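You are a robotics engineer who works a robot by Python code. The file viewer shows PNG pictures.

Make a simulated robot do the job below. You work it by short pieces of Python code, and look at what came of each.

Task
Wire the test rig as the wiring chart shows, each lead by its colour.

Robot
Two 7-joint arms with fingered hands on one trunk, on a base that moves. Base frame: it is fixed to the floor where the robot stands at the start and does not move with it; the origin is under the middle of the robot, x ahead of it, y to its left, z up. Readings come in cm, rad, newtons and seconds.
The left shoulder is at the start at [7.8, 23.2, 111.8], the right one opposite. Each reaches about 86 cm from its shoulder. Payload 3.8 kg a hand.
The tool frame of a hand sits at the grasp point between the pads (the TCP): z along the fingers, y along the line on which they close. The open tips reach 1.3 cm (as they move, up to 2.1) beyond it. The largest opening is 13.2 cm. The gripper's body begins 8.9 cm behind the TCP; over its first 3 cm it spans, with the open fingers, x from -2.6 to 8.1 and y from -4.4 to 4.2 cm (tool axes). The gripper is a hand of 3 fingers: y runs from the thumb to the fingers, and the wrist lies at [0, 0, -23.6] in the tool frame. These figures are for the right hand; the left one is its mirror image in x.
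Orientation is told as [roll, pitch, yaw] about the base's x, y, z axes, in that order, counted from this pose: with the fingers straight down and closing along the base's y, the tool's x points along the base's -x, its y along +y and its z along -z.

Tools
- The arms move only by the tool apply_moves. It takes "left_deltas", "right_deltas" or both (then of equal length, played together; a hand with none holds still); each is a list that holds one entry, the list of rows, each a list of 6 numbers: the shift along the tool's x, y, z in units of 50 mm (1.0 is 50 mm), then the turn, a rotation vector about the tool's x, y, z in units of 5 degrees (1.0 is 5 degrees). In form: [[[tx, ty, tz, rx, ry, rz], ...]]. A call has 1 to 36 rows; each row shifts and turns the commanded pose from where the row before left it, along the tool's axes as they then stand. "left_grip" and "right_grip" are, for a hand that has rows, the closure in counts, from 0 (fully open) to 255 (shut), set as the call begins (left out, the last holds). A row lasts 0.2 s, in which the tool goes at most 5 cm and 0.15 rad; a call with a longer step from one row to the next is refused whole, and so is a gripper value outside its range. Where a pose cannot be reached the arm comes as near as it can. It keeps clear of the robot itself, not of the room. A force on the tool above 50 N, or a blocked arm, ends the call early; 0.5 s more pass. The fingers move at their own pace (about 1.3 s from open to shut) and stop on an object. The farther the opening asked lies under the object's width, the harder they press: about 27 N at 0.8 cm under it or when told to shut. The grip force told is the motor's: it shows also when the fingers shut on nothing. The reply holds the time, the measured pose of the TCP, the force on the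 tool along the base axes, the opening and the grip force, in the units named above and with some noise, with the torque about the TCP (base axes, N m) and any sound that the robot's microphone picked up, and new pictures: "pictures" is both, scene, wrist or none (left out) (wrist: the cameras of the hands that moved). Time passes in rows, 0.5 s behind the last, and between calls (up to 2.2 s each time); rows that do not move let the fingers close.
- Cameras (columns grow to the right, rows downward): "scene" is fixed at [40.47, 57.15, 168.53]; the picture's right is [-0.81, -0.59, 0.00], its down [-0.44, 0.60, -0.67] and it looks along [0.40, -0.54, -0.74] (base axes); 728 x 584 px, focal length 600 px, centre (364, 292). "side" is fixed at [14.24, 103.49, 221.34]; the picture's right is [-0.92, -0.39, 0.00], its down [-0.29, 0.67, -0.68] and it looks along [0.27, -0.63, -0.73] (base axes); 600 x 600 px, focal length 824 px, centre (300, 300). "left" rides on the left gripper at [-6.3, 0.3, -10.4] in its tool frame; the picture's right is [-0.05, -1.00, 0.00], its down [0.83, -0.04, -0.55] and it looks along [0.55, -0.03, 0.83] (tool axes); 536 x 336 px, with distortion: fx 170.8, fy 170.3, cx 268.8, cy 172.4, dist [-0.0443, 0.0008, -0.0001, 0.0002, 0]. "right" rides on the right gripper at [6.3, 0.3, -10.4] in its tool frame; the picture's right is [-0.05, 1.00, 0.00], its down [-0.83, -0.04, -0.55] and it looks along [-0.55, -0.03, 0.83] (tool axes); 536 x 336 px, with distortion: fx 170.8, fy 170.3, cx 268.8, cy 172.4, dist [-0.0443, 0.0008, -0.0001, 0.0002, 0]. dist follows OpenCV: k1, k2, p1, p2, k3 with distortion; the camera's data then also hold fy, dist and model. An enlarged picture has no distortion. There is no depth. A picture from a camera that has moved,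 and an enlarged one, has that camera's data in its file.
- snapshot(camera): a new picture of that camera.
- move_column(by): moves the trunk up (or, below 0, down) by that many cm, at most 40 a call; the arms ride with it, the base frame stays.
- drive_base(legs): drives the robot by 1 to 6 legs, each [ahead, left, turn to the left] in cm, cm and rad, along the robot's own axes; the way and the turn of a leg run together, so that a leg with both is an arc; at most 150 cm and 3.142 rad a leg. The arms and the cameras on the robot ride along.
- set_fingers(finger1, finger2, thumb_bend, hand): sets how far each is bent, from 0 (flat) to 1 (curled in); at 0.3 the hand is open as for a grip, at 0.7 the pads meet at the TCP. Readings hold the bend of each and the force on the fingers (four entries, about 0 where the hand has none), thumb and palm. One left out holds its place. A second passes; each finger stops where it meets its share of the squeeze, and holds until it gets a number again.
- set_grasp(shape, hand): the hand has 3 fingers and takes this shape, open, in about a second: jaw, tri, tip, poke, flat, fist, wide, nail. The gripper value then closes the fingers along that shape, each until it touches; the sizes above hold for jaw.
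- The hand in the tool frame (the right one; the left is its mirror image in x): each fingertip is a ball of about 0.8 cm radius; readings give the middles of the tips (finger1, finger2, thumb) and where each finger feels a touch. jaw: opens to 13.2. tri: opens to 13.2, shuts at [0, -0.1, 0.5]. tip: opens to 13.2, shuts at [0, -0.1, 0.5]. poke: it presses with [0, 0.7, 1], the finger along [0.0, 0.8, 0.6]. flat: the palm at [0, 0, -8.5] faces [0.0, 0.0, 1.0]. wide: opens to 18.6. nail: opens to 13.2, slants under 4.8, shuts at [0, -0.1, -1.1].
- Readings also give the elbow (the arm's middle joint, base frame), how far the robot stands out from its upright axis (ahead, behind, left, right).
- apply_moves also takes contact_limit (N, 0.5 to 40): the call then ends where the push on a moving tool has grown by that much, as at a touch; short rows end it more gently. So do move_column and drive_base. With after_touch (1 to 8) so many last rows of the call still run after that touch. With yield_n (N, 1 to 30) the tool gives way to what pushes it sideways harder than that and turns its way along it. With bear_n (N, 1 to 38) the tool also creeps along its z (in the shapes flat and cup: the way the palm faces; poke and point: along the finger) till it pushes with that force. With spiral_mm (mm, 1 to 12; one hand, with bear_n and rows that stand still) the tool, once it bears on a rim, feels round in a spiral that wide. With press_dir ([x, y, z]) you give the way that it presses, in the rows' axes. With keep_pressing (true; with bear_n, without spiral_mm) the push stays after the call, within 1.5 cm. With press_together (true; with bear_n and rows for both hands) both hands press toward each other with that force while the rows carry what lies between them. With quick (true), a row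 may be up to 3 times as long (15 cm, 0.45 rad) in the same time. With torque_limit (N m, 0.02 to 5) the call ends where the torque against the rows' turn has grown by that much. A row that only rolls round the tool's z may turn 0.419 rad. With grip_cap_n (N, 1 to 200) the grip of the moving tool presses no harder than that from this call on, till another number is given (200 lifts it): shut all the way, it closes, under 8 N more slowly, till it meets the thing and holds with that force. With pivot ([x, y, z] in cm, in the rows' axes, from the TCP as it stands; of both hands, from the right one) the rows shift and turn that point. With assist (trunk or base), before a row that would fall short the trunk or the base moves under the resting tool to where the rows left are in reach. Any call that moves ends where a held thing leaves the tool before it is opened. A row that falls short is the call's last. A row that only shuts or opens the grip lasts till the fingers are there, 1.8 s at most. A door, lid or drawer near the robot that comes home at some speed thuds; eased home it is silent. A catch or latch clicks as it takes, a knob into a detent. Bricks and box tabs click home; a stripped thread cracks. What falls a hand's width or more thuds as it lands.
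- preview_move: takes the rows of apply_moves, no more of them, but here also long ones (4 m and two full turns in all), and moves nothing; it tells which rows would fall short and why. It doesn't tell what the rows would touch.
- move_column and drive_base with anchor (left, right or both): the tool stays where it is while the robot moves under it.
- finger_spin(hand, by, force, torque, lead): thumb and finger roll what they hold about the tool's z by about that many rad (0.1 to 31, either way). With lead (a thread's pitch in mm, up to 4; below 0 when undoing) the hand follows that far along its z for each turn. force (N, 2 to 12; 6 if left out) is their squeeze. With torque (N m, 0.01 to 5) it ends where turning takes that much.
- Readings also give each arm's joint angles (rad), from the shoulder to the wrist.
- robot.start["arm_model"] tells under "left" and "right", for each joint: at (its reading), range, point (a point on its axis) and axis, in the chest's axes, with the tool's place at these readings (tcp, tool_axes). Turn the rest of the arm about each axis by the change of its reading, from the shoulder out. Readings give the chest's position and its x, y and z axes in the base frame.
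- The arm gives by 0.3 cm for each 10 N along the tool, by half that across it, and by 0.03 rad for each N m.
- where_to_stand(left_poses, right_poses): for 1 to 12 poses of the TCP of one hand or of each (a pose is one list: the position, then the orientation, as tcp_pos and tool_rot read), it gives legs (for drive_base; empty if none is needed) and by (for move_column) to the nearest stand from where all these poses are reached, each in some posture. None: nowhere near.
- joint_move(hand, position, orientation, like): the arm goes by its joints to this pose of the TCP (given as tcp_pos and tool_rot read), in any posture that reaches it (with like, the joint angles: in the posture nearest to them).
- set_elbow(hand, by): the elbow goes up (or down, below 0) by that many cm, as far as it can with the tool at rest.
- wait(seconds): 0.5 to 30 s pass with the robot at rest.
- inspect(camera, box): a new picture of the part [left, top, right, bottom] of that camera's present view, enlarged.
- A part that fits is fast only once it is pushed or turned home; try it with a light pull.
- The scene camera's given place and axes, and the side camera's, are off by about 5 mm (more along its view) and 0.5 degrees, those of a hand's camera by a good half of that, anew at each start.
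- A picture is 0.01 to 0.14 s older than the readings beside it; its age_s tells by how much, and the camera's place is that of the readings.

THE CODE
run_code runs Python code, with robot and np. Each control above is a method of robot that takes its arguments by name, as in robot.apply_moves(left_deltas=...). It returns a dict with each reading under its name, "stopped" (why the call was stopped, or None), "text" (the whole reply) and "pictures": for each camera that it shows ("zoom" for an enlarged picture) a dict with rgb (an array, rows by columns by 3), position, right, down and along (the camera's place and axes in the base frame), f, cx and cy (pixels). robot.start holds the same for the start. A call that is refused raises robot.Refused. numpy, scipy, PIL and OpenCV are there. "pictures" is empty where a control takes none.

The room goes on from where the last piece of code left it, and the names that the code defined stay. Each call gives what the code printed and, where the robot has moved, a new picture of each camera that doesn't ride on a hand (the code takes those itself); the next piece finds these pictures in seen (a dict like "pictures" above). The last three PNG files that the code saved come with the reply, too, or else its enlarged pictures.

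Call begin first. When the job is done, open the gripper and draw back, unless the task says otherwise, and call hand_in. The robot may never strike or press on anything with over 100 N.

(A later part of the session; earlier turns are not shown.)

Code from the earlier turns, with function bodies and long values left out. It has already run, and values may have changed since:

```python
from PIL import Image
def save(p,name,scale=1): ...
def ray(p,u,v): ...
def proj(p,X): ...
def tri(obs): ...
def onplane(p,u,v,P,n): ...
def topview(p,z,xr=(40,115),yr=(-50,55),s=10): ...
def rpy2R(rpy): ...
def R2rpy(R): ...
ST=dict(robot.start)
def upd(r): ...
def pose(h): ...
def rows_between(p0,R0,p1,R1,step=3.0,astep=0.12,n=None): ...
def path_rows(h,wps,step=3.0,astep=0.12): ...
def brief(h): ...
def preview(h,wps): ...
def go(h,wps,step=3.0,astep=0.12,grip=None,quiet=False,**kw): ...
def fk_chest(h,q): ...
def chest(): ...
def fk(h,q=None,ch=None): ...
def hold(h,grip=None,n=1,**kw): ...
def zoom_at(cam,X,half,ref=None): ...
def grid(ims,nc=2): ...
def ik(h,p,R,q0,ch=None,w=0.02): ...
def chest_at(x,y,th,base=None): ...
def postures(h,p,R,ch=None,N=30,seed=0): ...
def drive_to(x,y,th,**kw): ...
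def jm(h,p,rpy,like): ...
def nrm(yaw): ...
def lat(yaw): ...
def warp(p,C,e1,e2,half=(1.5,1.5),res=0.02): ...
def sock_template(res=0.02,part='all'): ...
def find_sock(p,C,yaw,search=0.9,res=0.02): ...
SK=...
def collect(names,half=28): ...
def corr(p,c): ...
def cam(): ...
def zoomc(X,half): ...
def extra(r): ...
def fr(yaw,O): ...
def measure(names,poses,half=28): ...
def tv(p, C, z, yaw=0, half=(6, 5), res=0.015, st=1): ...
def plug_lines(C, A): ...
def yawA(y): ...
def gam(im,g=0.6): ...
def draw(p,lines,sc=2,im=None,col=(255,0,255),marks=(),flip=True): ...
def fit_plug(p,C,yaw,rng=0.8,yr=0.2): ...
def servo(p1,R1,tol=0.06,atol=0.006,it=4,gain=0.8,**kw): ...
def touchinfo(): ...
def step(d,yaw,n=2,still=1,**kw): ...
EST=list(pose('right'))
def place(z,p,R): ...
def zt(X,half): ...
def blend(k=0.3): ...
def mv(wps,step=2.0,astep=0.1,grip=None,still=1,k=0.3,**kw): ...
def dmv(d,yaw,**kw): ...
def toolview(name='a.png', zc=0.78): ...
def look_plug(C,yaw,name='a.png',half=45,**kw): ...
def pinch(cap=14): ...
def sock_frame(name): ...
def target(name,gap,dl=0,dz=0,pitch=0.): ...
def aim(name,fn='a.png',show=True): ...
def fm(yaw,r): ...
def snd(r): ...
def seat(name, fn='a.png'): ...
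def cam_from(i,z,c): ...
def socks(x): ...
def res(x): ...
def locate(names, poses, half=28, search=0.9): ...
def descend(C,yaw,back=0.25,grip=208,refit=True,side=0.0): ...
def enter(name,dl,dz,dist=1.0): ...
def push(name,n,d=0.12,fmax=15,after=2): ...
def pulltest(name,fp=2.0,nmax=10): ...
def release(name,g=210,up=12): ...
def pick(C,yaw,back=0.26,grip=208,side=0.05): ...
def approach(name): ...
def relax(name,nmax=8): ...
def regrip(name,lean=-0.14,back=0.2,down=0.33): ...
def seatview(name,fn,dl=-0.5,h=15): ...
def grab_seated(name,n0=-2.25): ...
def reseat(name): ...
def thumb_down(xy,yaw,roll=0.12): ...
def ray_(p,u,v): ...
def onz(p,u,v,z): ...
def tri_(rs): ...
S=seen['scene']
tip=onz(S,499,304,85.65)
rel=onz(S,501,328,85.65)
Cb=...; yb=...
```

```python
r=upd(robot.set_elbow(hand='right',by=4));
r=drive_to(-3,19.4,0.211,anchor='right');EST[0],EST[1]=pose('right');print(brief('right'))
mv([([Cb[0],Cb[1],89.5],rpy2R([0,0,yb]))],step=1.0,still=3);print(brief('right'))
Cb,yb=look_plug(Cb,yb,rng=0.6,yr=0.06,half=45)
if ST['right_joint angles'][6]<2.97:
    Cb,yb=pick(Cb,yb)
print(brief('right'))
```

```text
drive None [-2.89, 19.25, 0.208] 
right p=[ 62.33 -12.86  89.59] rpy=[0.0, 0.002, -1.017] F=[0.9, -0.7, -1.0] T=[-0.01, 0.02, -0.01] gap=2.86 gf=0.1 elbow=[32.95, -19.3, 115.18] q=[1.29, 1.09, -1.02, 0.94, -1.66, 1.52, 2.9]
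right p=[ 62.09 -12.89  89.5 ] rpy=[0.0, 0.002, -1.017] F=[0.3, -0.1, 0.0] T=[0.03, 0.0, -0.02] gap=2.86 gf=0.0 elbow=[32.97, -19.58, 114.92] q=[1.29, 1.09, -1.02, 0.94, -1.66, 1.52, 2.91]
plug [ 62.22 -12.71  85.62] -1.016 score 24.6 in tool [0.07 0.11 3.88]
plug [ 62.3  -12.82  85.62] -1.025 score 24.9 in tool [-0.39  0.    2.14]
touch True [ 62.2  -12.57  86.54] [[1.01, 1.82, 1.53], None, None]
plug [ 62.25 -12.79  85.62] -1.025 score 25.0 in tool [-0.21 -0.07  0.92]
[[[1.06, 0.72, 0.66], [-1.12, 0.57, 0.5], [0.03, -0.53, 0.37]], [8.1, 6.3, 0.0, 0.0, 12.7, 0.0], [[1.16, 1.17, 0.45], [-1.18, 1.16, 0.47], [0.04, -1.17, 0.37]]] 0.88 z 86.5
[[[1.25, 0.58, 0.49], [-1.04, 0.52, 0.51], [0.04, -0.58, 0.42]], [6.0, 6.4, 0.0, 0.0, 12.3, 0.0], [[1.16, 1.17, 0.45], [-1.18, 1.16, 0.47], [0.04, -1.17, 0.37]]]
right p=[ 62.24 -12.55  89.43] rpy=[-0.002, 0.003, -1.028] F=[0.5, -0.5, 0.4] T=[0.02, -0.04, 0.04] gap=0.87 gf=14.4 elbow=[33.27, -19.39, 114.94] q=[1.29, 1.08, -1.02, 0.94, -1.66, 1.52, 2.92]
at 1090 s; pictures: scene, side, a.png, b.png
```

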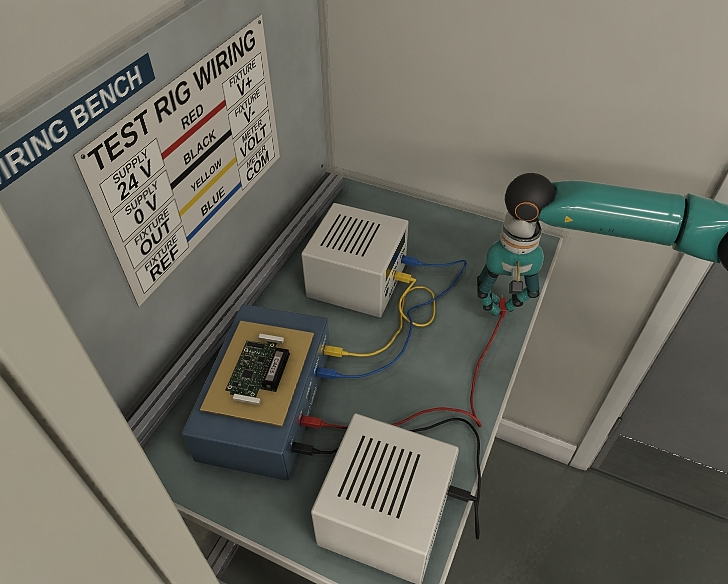

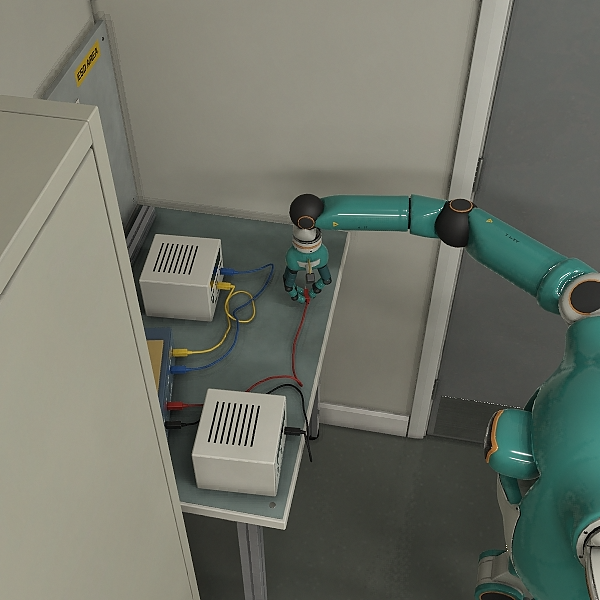

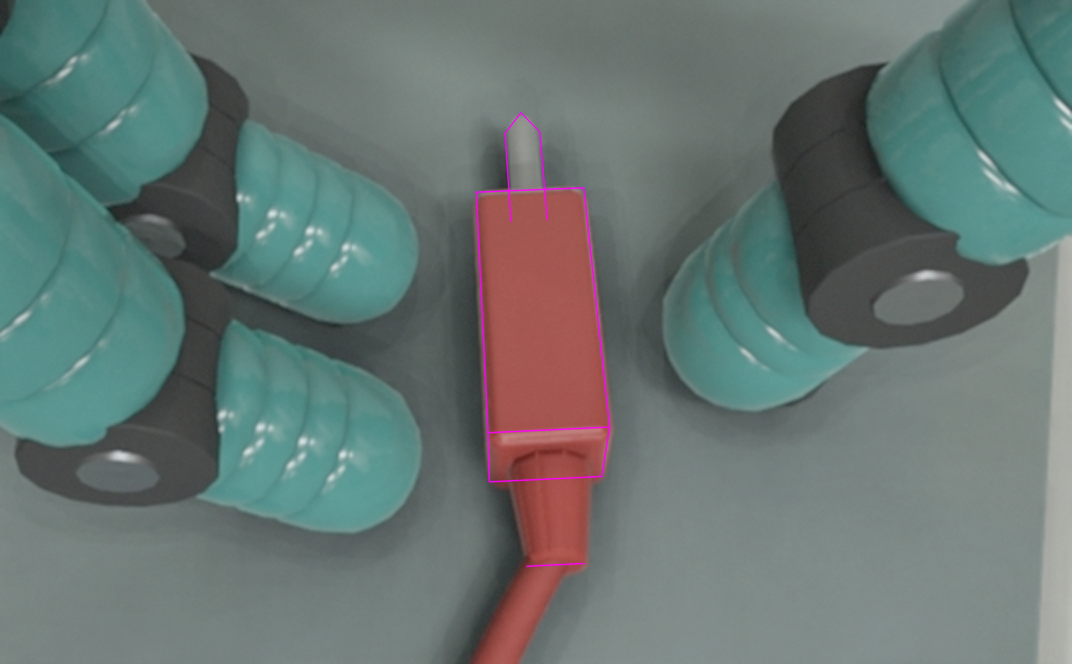

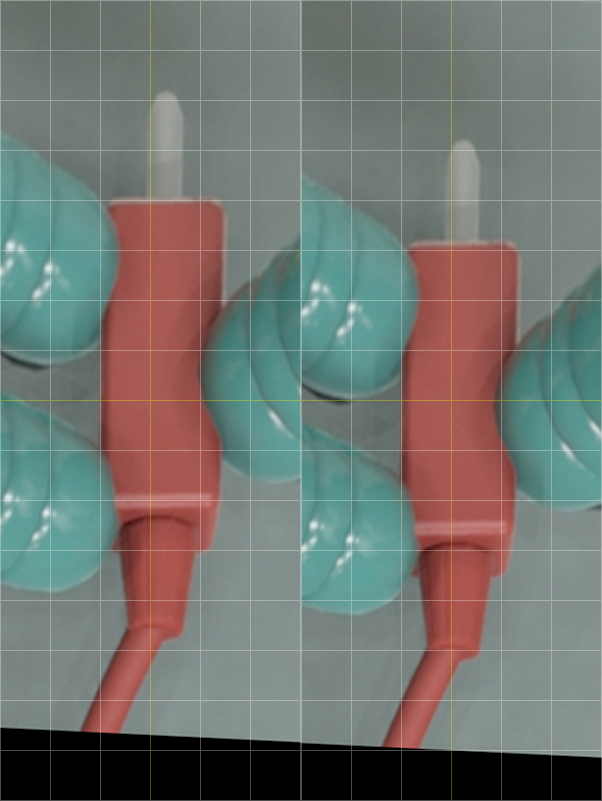

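```python
HOLD=dict(tip=np.array([-3.13,-0.17,0.8]),yaw=-0.02)
r=mv([([60,-10,98],rpy2R([0,0,-0.85])),([52,0,102],rpy2R([0,0,-0.25])),([44,10,101],rpy2R([0,0,0.25]))],step=1.0,astep=0.06,still=2,contact_limit=3);print(r['stopped'],brief('right'))
save(zoom_at('scene',np.array([52,14,90.]),120),'a.png')
```

```text
None right p=[ 43.92   9.91 100.68] rpy=[-0.002, -0.005, 0.251] F=[-0.8, -0.6, 0.7] T=[0.02, -0.05, -0.02] gap=0.88 gf=13.9 elbow=[34.21, -17.67, 118.21] q=[1.44, 1.08, -0.95, 1.9, -1.52, 1.76, 2.65]
at 1105 s; pictures: scene, side, a.png
```

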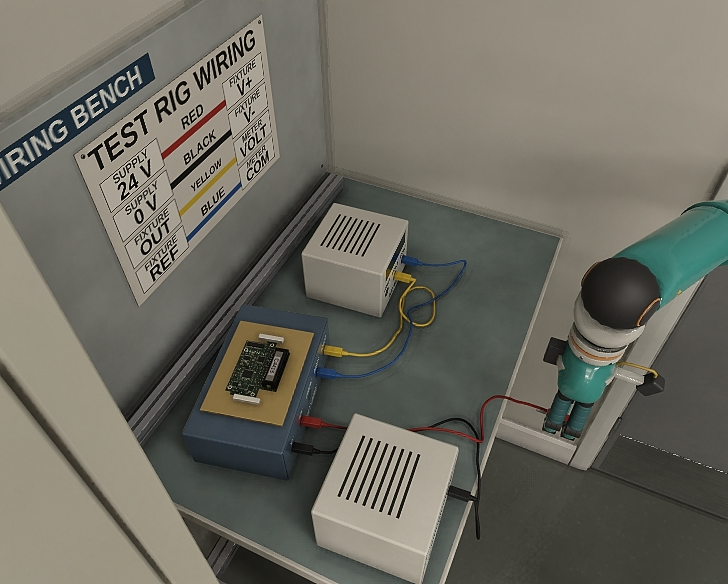

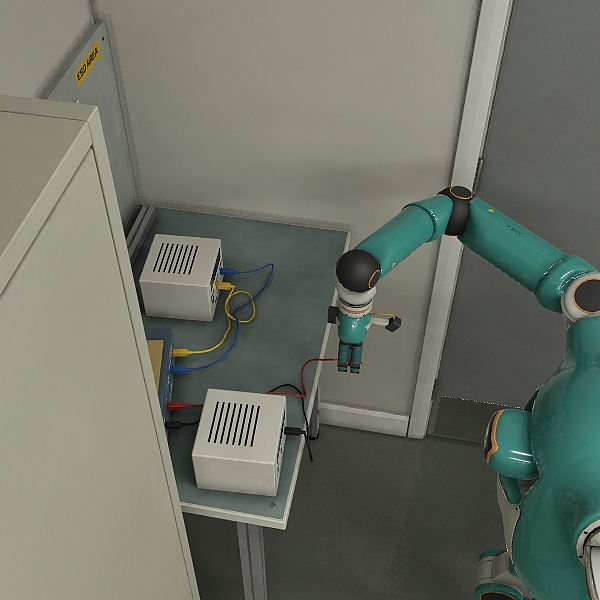

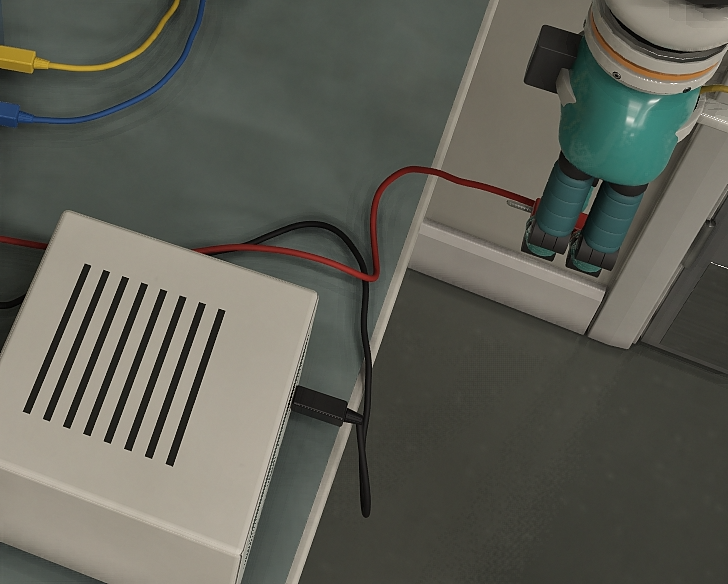

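```python
Image.fromarray(robot.snapshot(camera='right')['pictures']['right']['rgb'][::-1,::-1]).resize((1072,672),Image.LANCZOS).save('a.png')
toolview('b.png',zc=0.82);print(touchinfo())
```

```text
[[[1.22, 0.58, 0.5], [-1.16, 0.62, 0.52], [0.03, -0.58, 0.37]], [6.2, 6.3, 0.0, 0.0, 12.4, 0.0], [[1.16, 1.17, 0.45], [-1.18, 1.16, 0.47], [0.04, -1.17, 0.37]]]
at 1105 s; pictures: a.png, b.png
```

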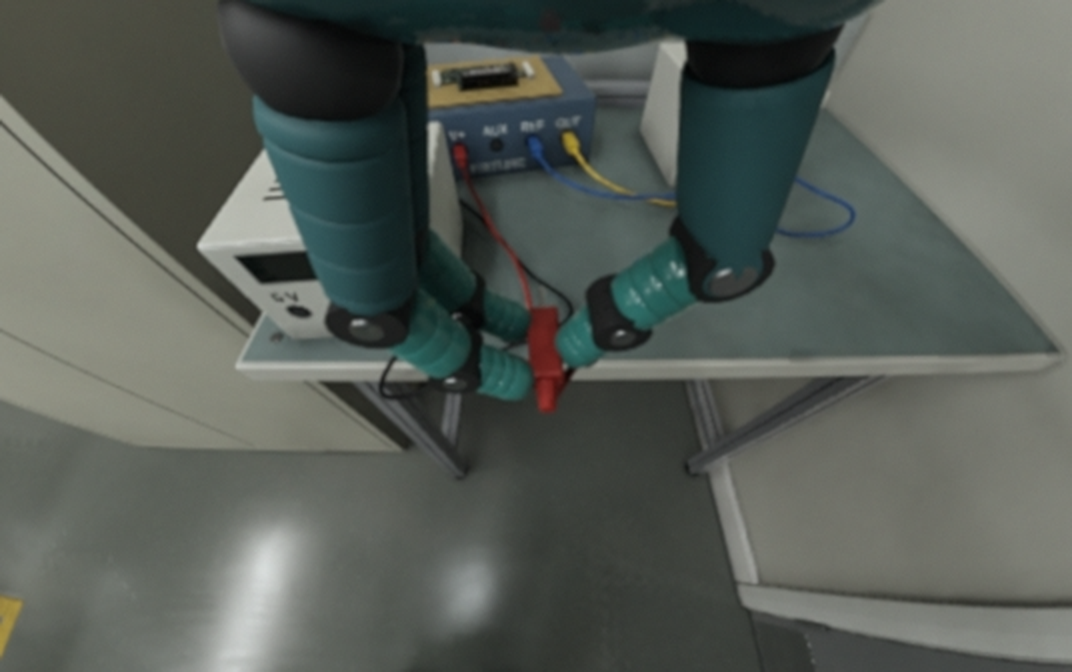

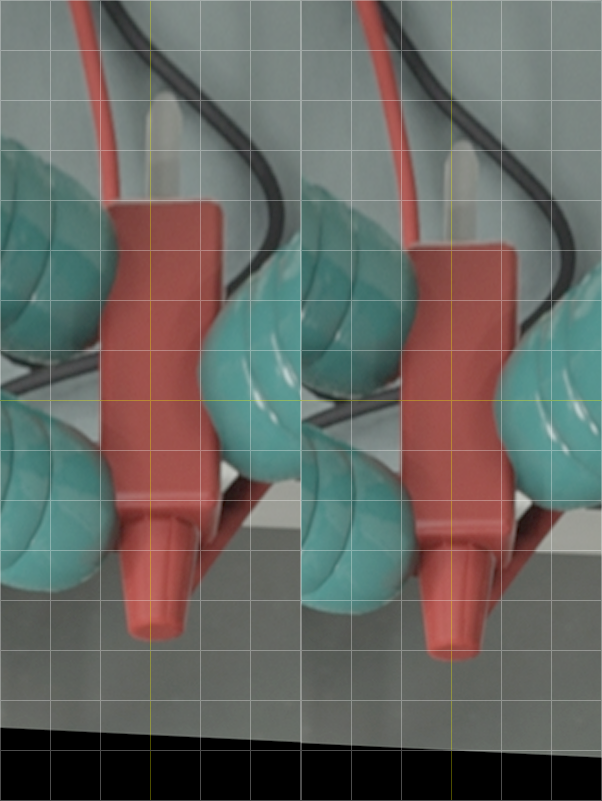

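```python
HOLD=dict(tip=np.array([-3.13,-0.16,0.8]),yaw=-0.02)
X,y=SK['24V'];p1,R1=target('24V',7)
r=mv([([41.5,17,99],R1),(p1+[0,0,4],R1)],step=1.0,astep=0.06,still=2,contact_limit=3);print(r['stopped'],brief('right'))
save(zoom_at('scene',np.array([50,20,90.]),100),'a.png')
Image.fromarray(robot.snapshot(camera='right')['pictures']['right']['rgb'][::-1,::-1]).resize((1072,672),Image.LANCZOS).save('b.png')
```

```text
None right p=[41.11 23.69 93.58] rpy=[-0.004, -0.006, 0.303] F=[0.3, -0.5, -0.4] T=[-0.04, 0.04, 0.02] gap=0.84 gf=13.6 elbow=[37.36, -5.41, 114.69] q=[1.49, 0.68, -1.1, 1.74, -1.7, 1.69, 2.82]
at 1112 s; pictures: scene, side, a.png, b.png
```

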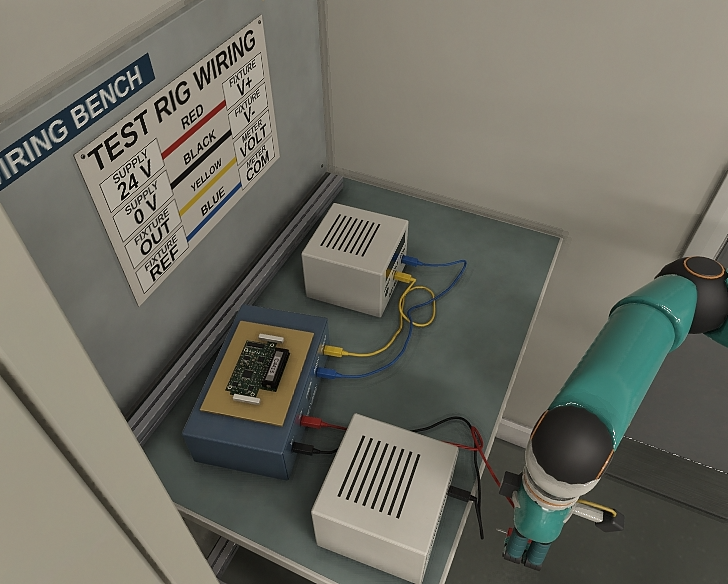

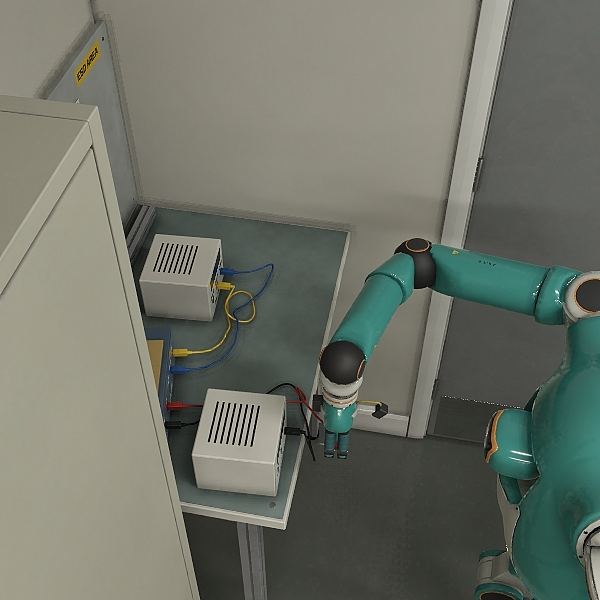

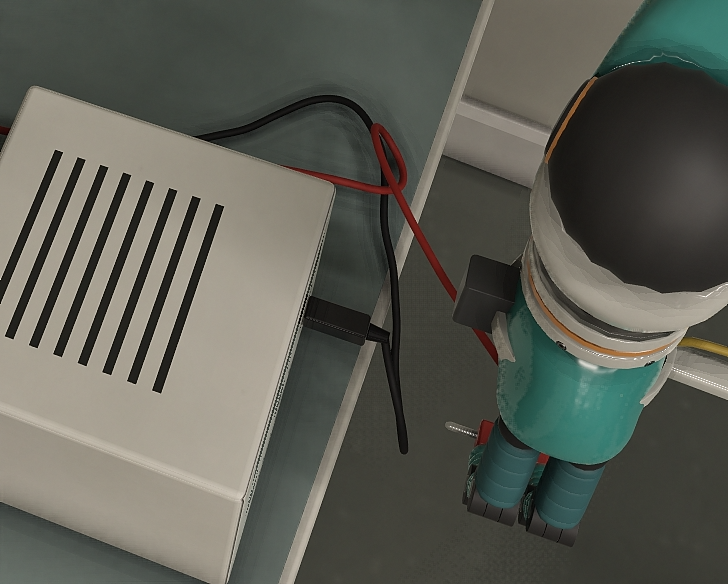

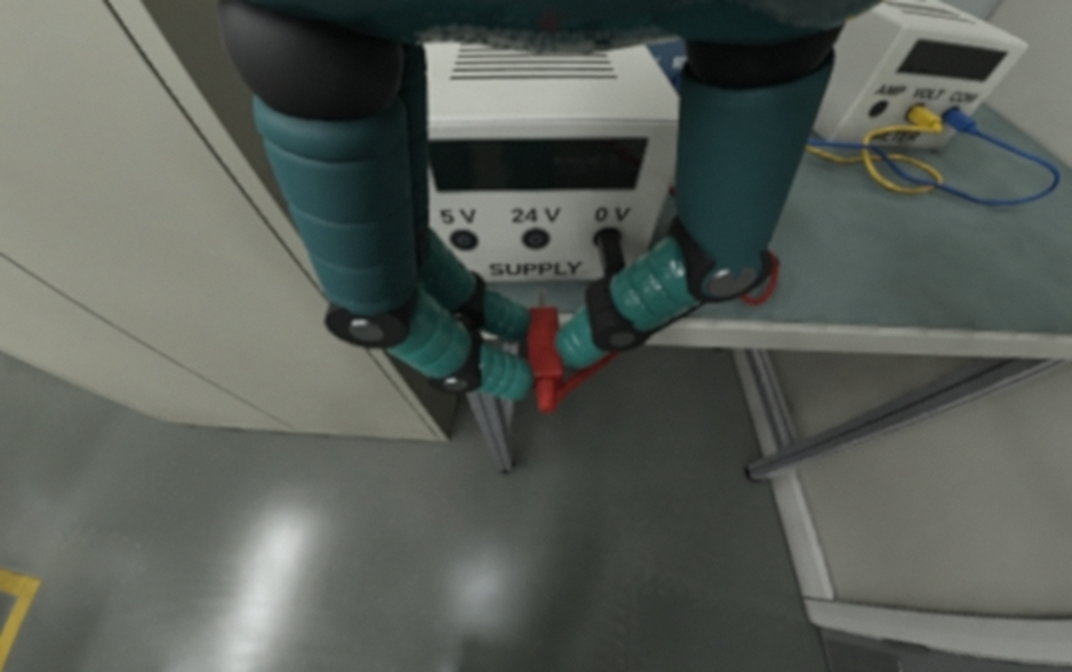

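```python
p1,R1=target('24V',1.2)
r=mv([(p1+[0,0,3.0],R1),(p1,R1)],step=0.6,still=2,contact_limit=3);print(r['stopped'],brief('right'))
toolview('b.png',zc=0.82)
if not r['stopped']:
    e=approach('24V');print(e)
Image.fromarray(robot.snapshot(camera='right')['pictures']['right']['rgb'][::-1,::-1]).resize((1072,672),Image.LANCZOS).save('a.png')
```

```text
None right p=[46.66 25.33 89.78] rpy=[0.002, 0.0, 0.304] F=[-0.6, -0.3, -0.2] T=[-0.02, 0.02, 0.04] gap=0.84 gf=13.9 elbow=[37.49, -3.08, 113.03] q=[1.48, 0.59, -1.14, 1.46, -1.75, 1.6, 2.62]
None
hole-nominal [0.   0.01 0.02] scores 0.88 0.92 tip-hole (n,l,z) [-0.48  0.05 -0.04]
[-0.48  0.05 -0.04]
at 1118 s; pictures: scene, side, b.png, c.png, a.png
```

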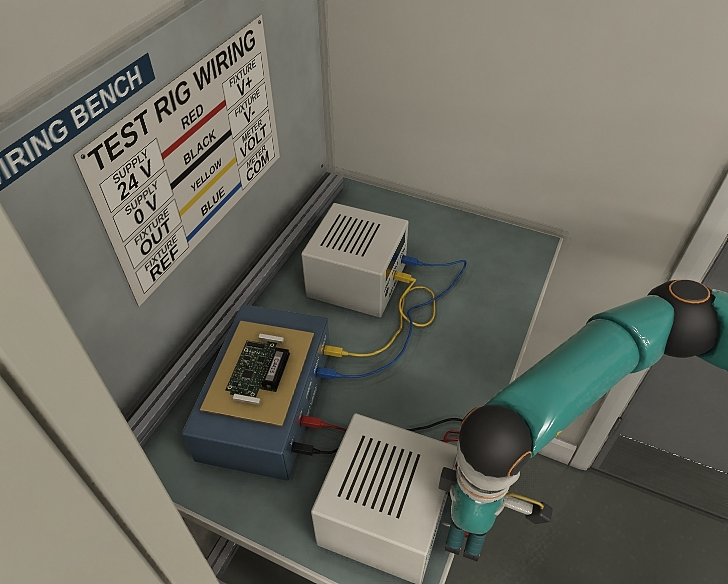

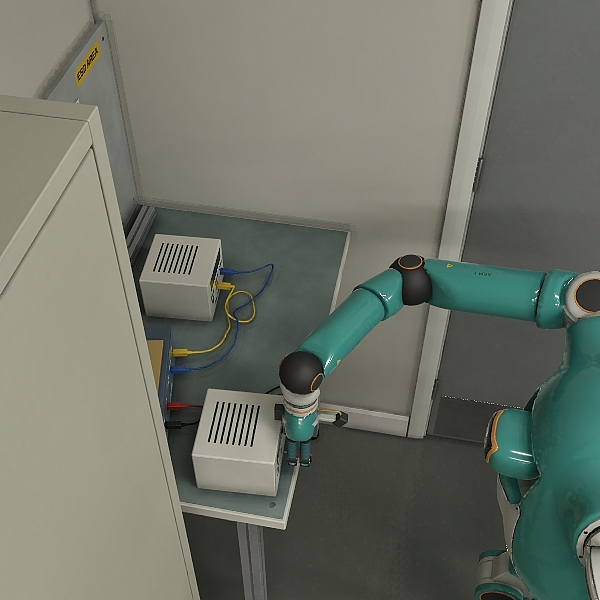

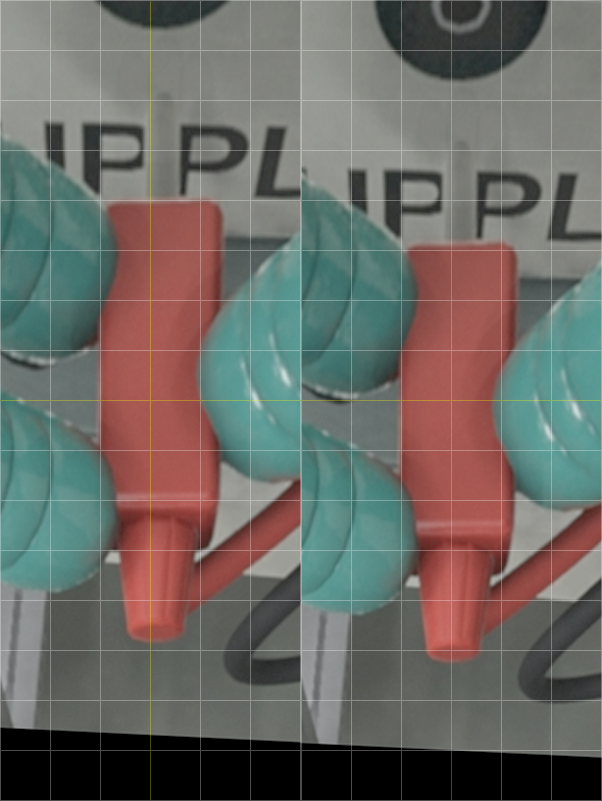

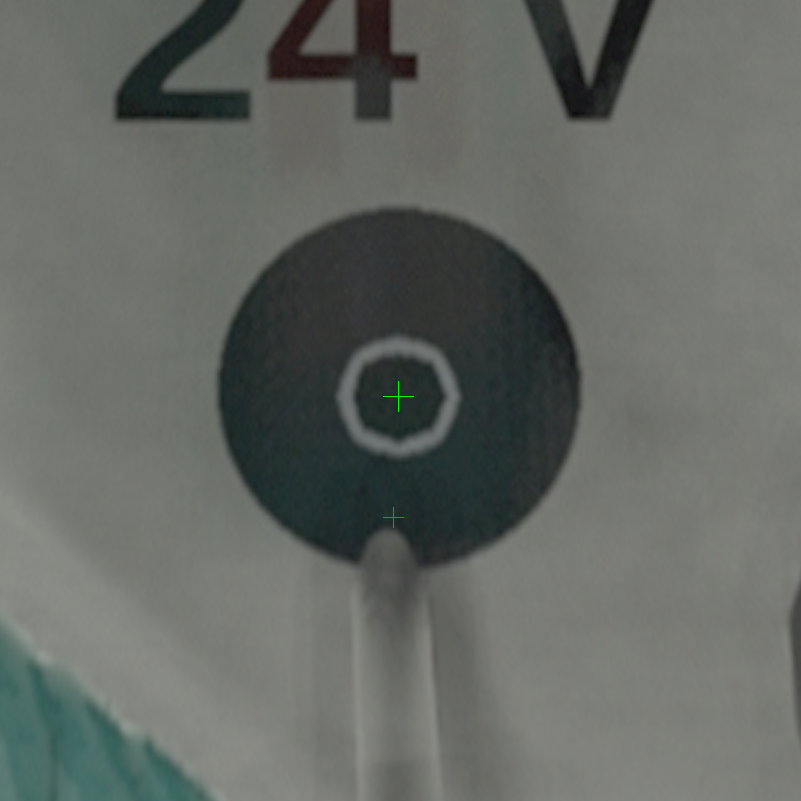

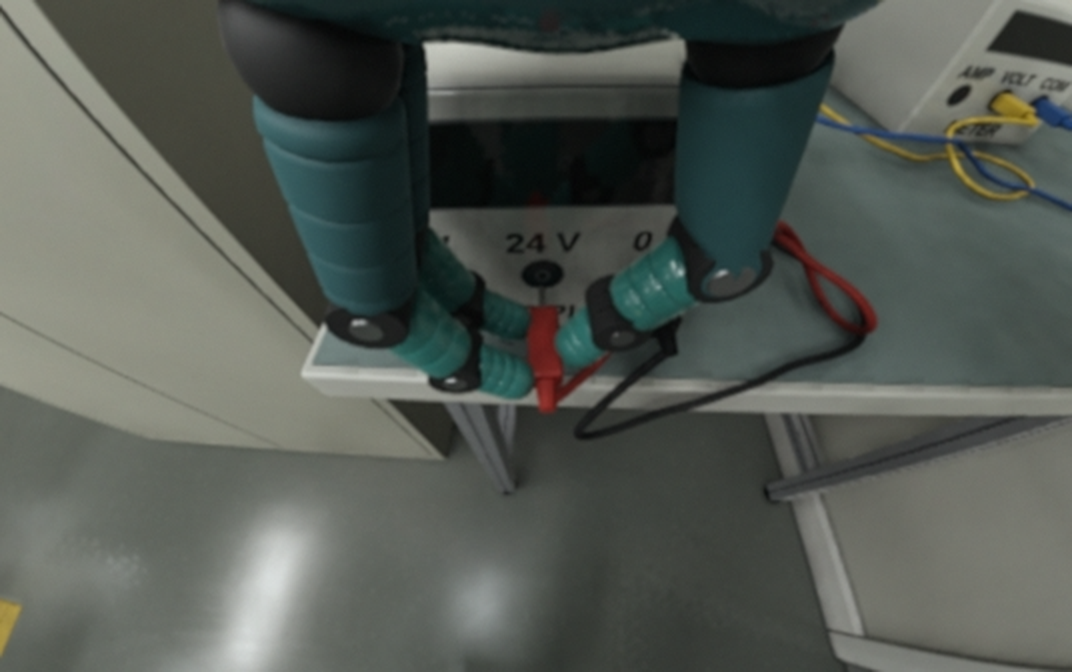

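```python
enter('24V',-0.05,0.06)
```

```text
True adv 0.85 pos(n,l,z)=[-2.77  0.12  0.75] rpy=[0.002, -0.001, 0.304] F=[0.21 0.36 0.9 ] T=[ 0.04 -0.01  0.02] gap=0.85 gf=13.9 [[[1.27, 0.62, 0.53], [-1.12, 0.63, 0.4], [-0.05, -0.57, 0.41]], [6.8, 7.2, 0.1, 0.0, 13.8, 0.1]]
hole-nominal [-0.    0.04  0.  ] scores 0.84 0.65 tip-hole (n,l,z) [ 0.37 -0.03  0.04]
at 1122 s; pictures: scene, side, a.png
```

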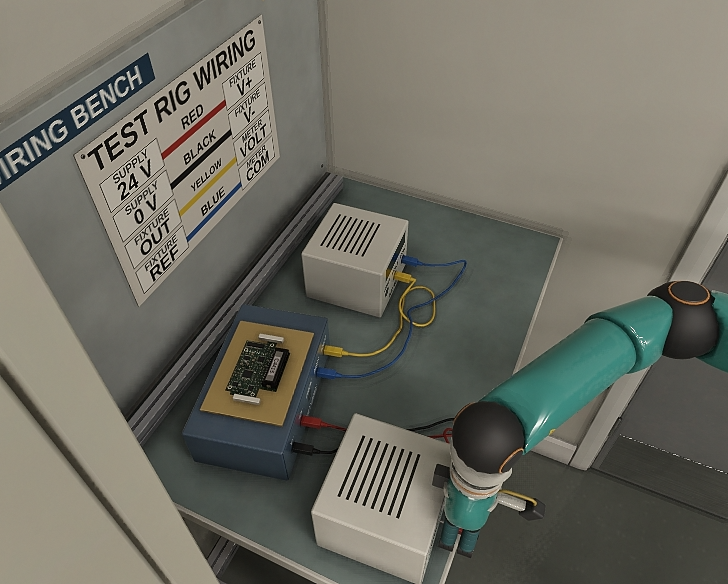

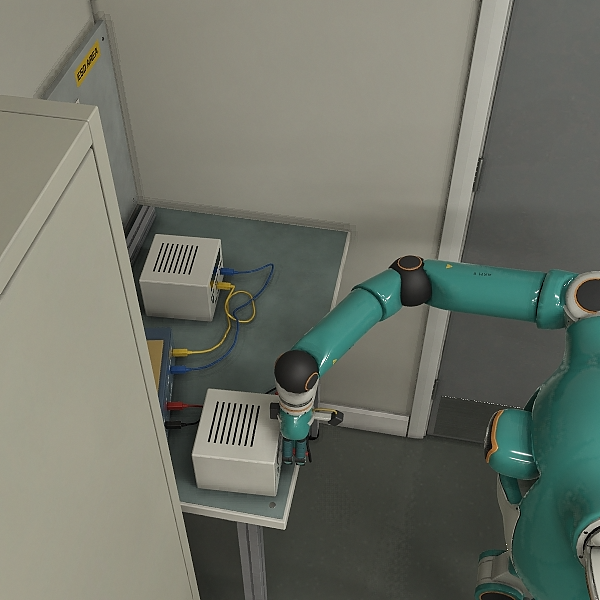

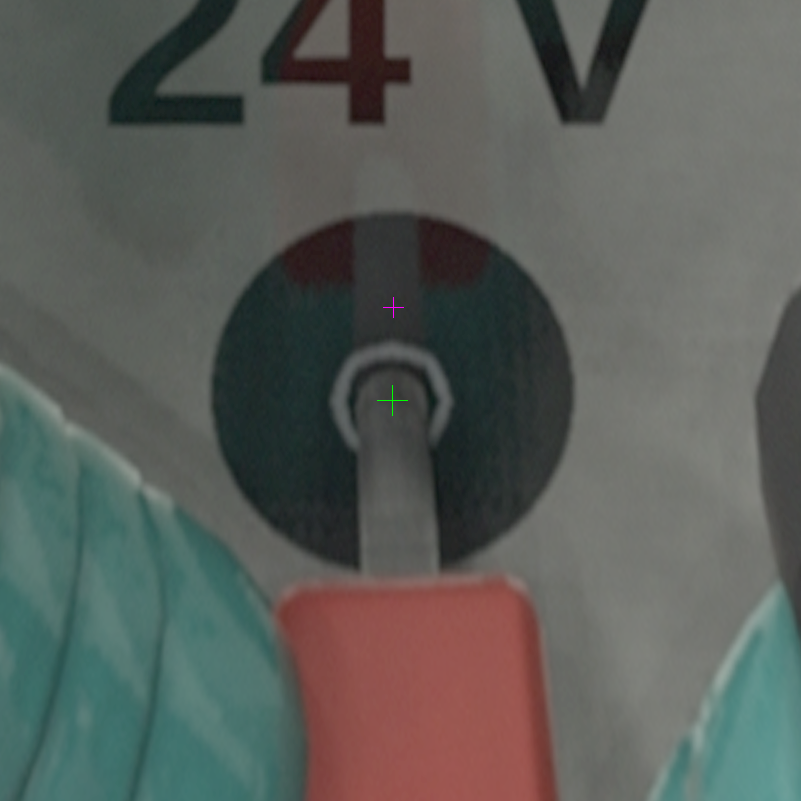

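```python
s=push('24V',10,fmax=8.5);relax('24V');regrip('24V',back=0.35)
```

```text
pos [-2.74  0.07  0.72] F [-2.89  0.61  1.2 ] [[1.23, 0.58, 0.47], [-1.02, 0.56, 0.35], [-0.03, -0.63, 0.43]] [6.7, 7.6] 13.5 []
pos [-2.62  0.09  0.68] F [-4.21  0.26  1.18] [[1.15, 0.57, 0.52], [-1.07, 0.57, 0.41], [-0.05, -0.59, 0.41]] [6.8, 7.3] 13.6 []
pos [-2.5   0.22  0.75] F [-3.28 -0.65  0.98] [[1.24, 0.59, 0.47], [-1.15, 0.54, 0.38], [-0.01, -0.62, 0.38]] [7.3, 6.2] 14.2 []
pos [-2.34  0.13  0.82] F [-3.73 -0.38  1.03] [[1.22, 0.57, 0.51], [-1.07, 0.57, 0.44], [-0.03, -0.51, 0.37]] [7.2, 6.5] 14.1 []
pos [-2.34  0.14  0.81] F [-4.92  0.18  1.07] [[1.22, 0.59, 0.5], [-1.09, 0.61, 0.5], [0.05, -0.64, 0.38]] [7.0, 6.8] 13.8 []
pos [-2.29  0.15  0.81] F [-6.28  0.07  1.39] [[1.22, 0.58, 0.53], [-1.12, 0.65, 0.42], [0.02, -0.53, 0.38]] [7.2, 6.4] 14.0 []
pos [-2.28  0.17  0.92] F [-7.07  0.17  0.02] [[1.18, 0.59, 0.5], [-1.13, 0.55, 0.47], [-0.04, -0.69, 0.39]] [7.2, 6.3] 13.9 []
pos [-2.22  0.2   0.89] F [-8.57 -0.42  1.11] [[1.22, 0.56, 0.47], [-1.09, 0.62, 0.4], [-0.05, -0.66, 0.38]] [7.4, 6.0] 14.4 []
[(-2.25, -4.5), (-2.19, -1.1), (-2.22, 1.9)] [ 1.92  1.07 -1.03]
open 2.11 [0.1, 0.0, 0.0, 0.0, 0.0, 0.0]
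[-0.2, 1.3, 0.3] [0.0, 0.0, 0.0, 0.0, 0.0, 0.0]
[[[0.86, 0.63, 0.61], [-1.03, 0.62, 0.56], [0.01, -0.61, 0.37]], [7.1, 7.1, 0.0, 0.0, 13.2, 0.0], [[1.24, 1.11, 0.53], [-1.11, 1.12, 0.54], [0.08, -1.25, 0.34]]] [-0.13  0.58  0.15]
at 1143 s; pictures: scene, side, a.png
```

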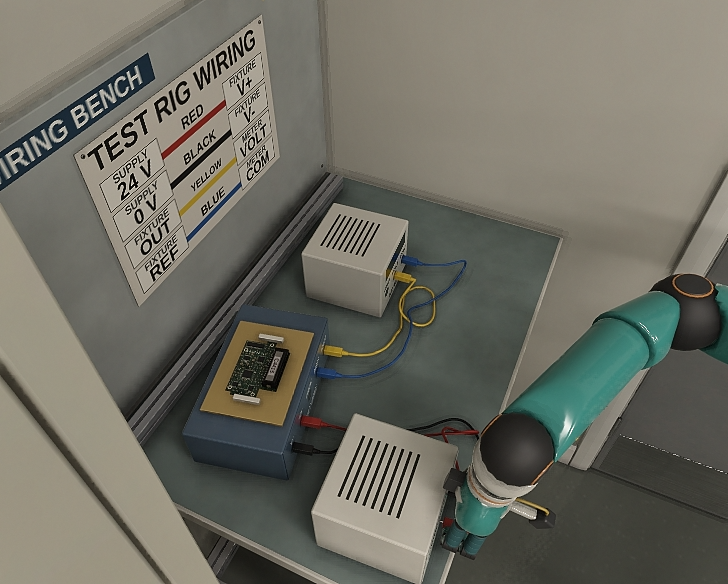

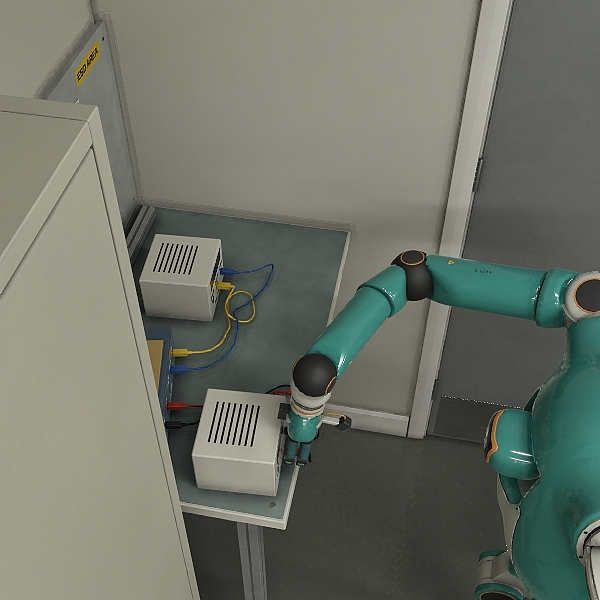

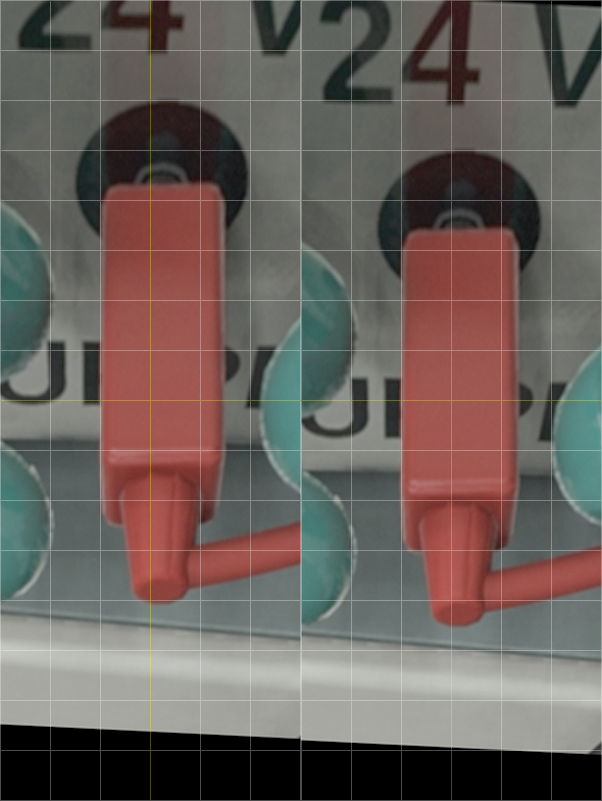

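```python
s=push('24V',16,fmax=14.0,after=6);print(s);relax('24V')
toolview('a.png',zc=0.5)
```

```text
pos [-2.72  0.07  0.54] F [-2.97  0.7   0.82] [[0.83, 0.56, 0.5], [-1.06, 0.63, 0.51], [-0.03, -0.6, 0.41]] [7.2, 7.3] 13.5 []
pos [-2.7   0.08  0.55] F [-5.2   0.26  0.42] [[0.88, 0.56, 0.46], [-1.06, 0.47, 0.52], [-0.04, -0.63, 0.46]] [7.4, 7.3] 13.7 []
pos [-2.67  0.07  0.57] F [-7.86  0.84  0.33] [[1.03, 0.66, 0.53], [-1.19, 0.58, 0.47], [0.04, -0.52, 0.39]] [8.0, 7.5] 13.7 []
pos [-2.67  0.07  0.57] F [-7.3   1.09  0.67] [[1.11, 0.62, 0.5], [-1.09, 0.63, 0.51], [0.01, -0.56, 0.39]] [8.0, 7.6] 13.6 []
pos [-2.63  0.14  0.64] F [-9.42  0.59  0.21] [[0.99, 0.67, 0.51], [-1.18, 0.58, 0.51], [-0.03, -0.54, 0.32]] [8.1, 7.3] 13.9 []
pos [-2.37  0.11  0.64] F [-11.14   0.37   0.34] [[0.99, 0.6, 0.54], [-1.06, 0.5, 0.6], [0.05, -0.62, 0.44]] [8.3, 7.1] 14.4 []
pos [-2.34  0.08  0.69] F [-11.88   0.85   0.58] [[0.94, 0.61, 0.48], [-1.15, 0.57, 0.48], [0.02, -0.63, 0.32]] [8.6, 7.4] 14.1 []
pos [-2.04  0.19  0.63] F [-8.87  0.93  0.23] [[0.95, 0.66, 0.46], [-1.13, 0.61, 0.5], [0.12, -0.56, 0.42]] [8.2, 7.3] 13.6 ['heard: snap']
pos [-2.    0.2   0.66] F [-10.06   0.71  -0.17] [[1.05, 0.65, 0.57], [-1.08, 0.61, 0.44], [-0.02, -0.55, 0.4]] [8.4, 7.0] 13.5 []
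pos [-1.98  0.22  0.66] F [-12.28   0.56  -0.07] [[0.94, 0.62, 0.48], [-1.05, 0.52, 0.53], [-0.01, -0.61, 0.37]] [8.7, 6.8] 14.1 []
pos [-2.03  0.16  0.63] F [-14.74   0.53   1.83] [[1.02, 0.64, 0.55], [-1.1, 0.44, 0.53], [0.01, -0.64, 0.36]] [9.0, 6.9] 14.9 []
True
[(-2.06, -11.1), (-2.05, -6.2), (-2.09, -2.1), (-2.09, -1.8), (-2.1, -0.5)] [-0.49  0.9   0.36]
at 1165 s; pictures: scene, side, a.png
```

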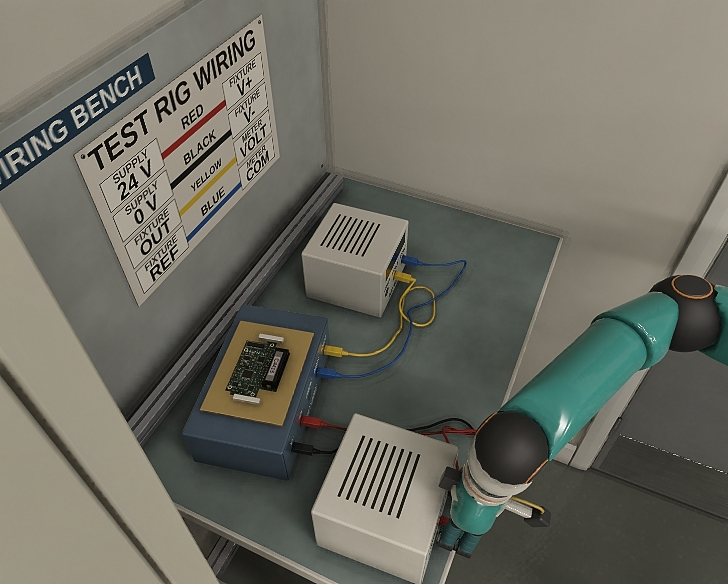

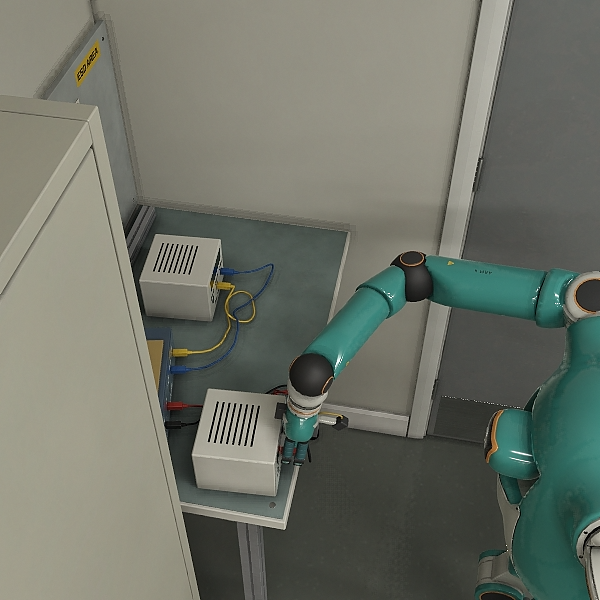

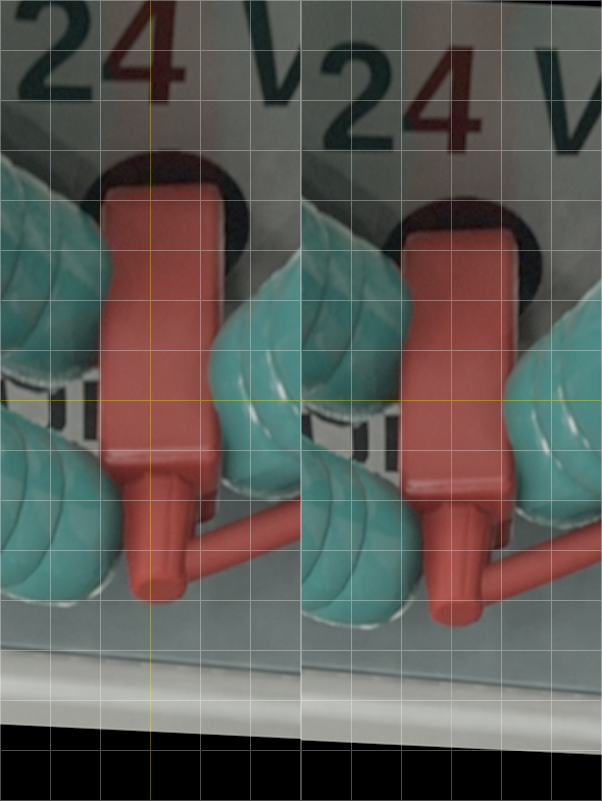

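```python
X,y=SK['24V']
hold('right',210,n=4);upd(robot.wait(seconds=0.7));print(ST['right_finger_gap'],ST['right_wrist_force'],ST['right_finger forces'])
EST[0],EST[1]=pose('right')
dmv([-0.25,0,0.3],y,step=0.3,still=0);r=dmv([-0.5,0,3],y,step=0.5,still=1,contact_limit=3);print(r['stopped'],ST['right_wrist_force'])
if not r['stopped']:
    dmv([0,0,10],y,step=2)
    w1=seatview('24V','a.png',h=15);w2=seatview('0V','a.png',h=15)
    Image.fromarray(np.hstack([w1,w2])).save('a.png')
    mv([(X-nrm(y)*6+[0,0,13],rpy2R([0,0,y]))],grip=0,step=2,still=2)
    Image.fromarray(robot.snapshot(camera='right')['pictures']['right']['rgb'][::-1,::-1]).resize((1072,672),Image.LANCZOS).save('b.png')
print(brief('right'))
```

```text
2.38 [0.3, 0.1, 0.1] [0.0, 0.0, 0.0, 0.0, 0.0, 0.0]
None [-0.1, 0.4, 0.1]
right p=[ 45.12  24.81 101.83] rpy=[0.001, 0.0, 0.28] F=[0.4, 0.1, 0.7] T=[0.02, -0.03, 0.03] gap=13.18 gf=0.1 elbow=[37.77, -3.67, 120.03] q=[1.68, 0.68, -1.09, 1.54, -1.55, 1.75, 2.71]
at 1176 s; pictures: scene, side, a.png, b.png
```

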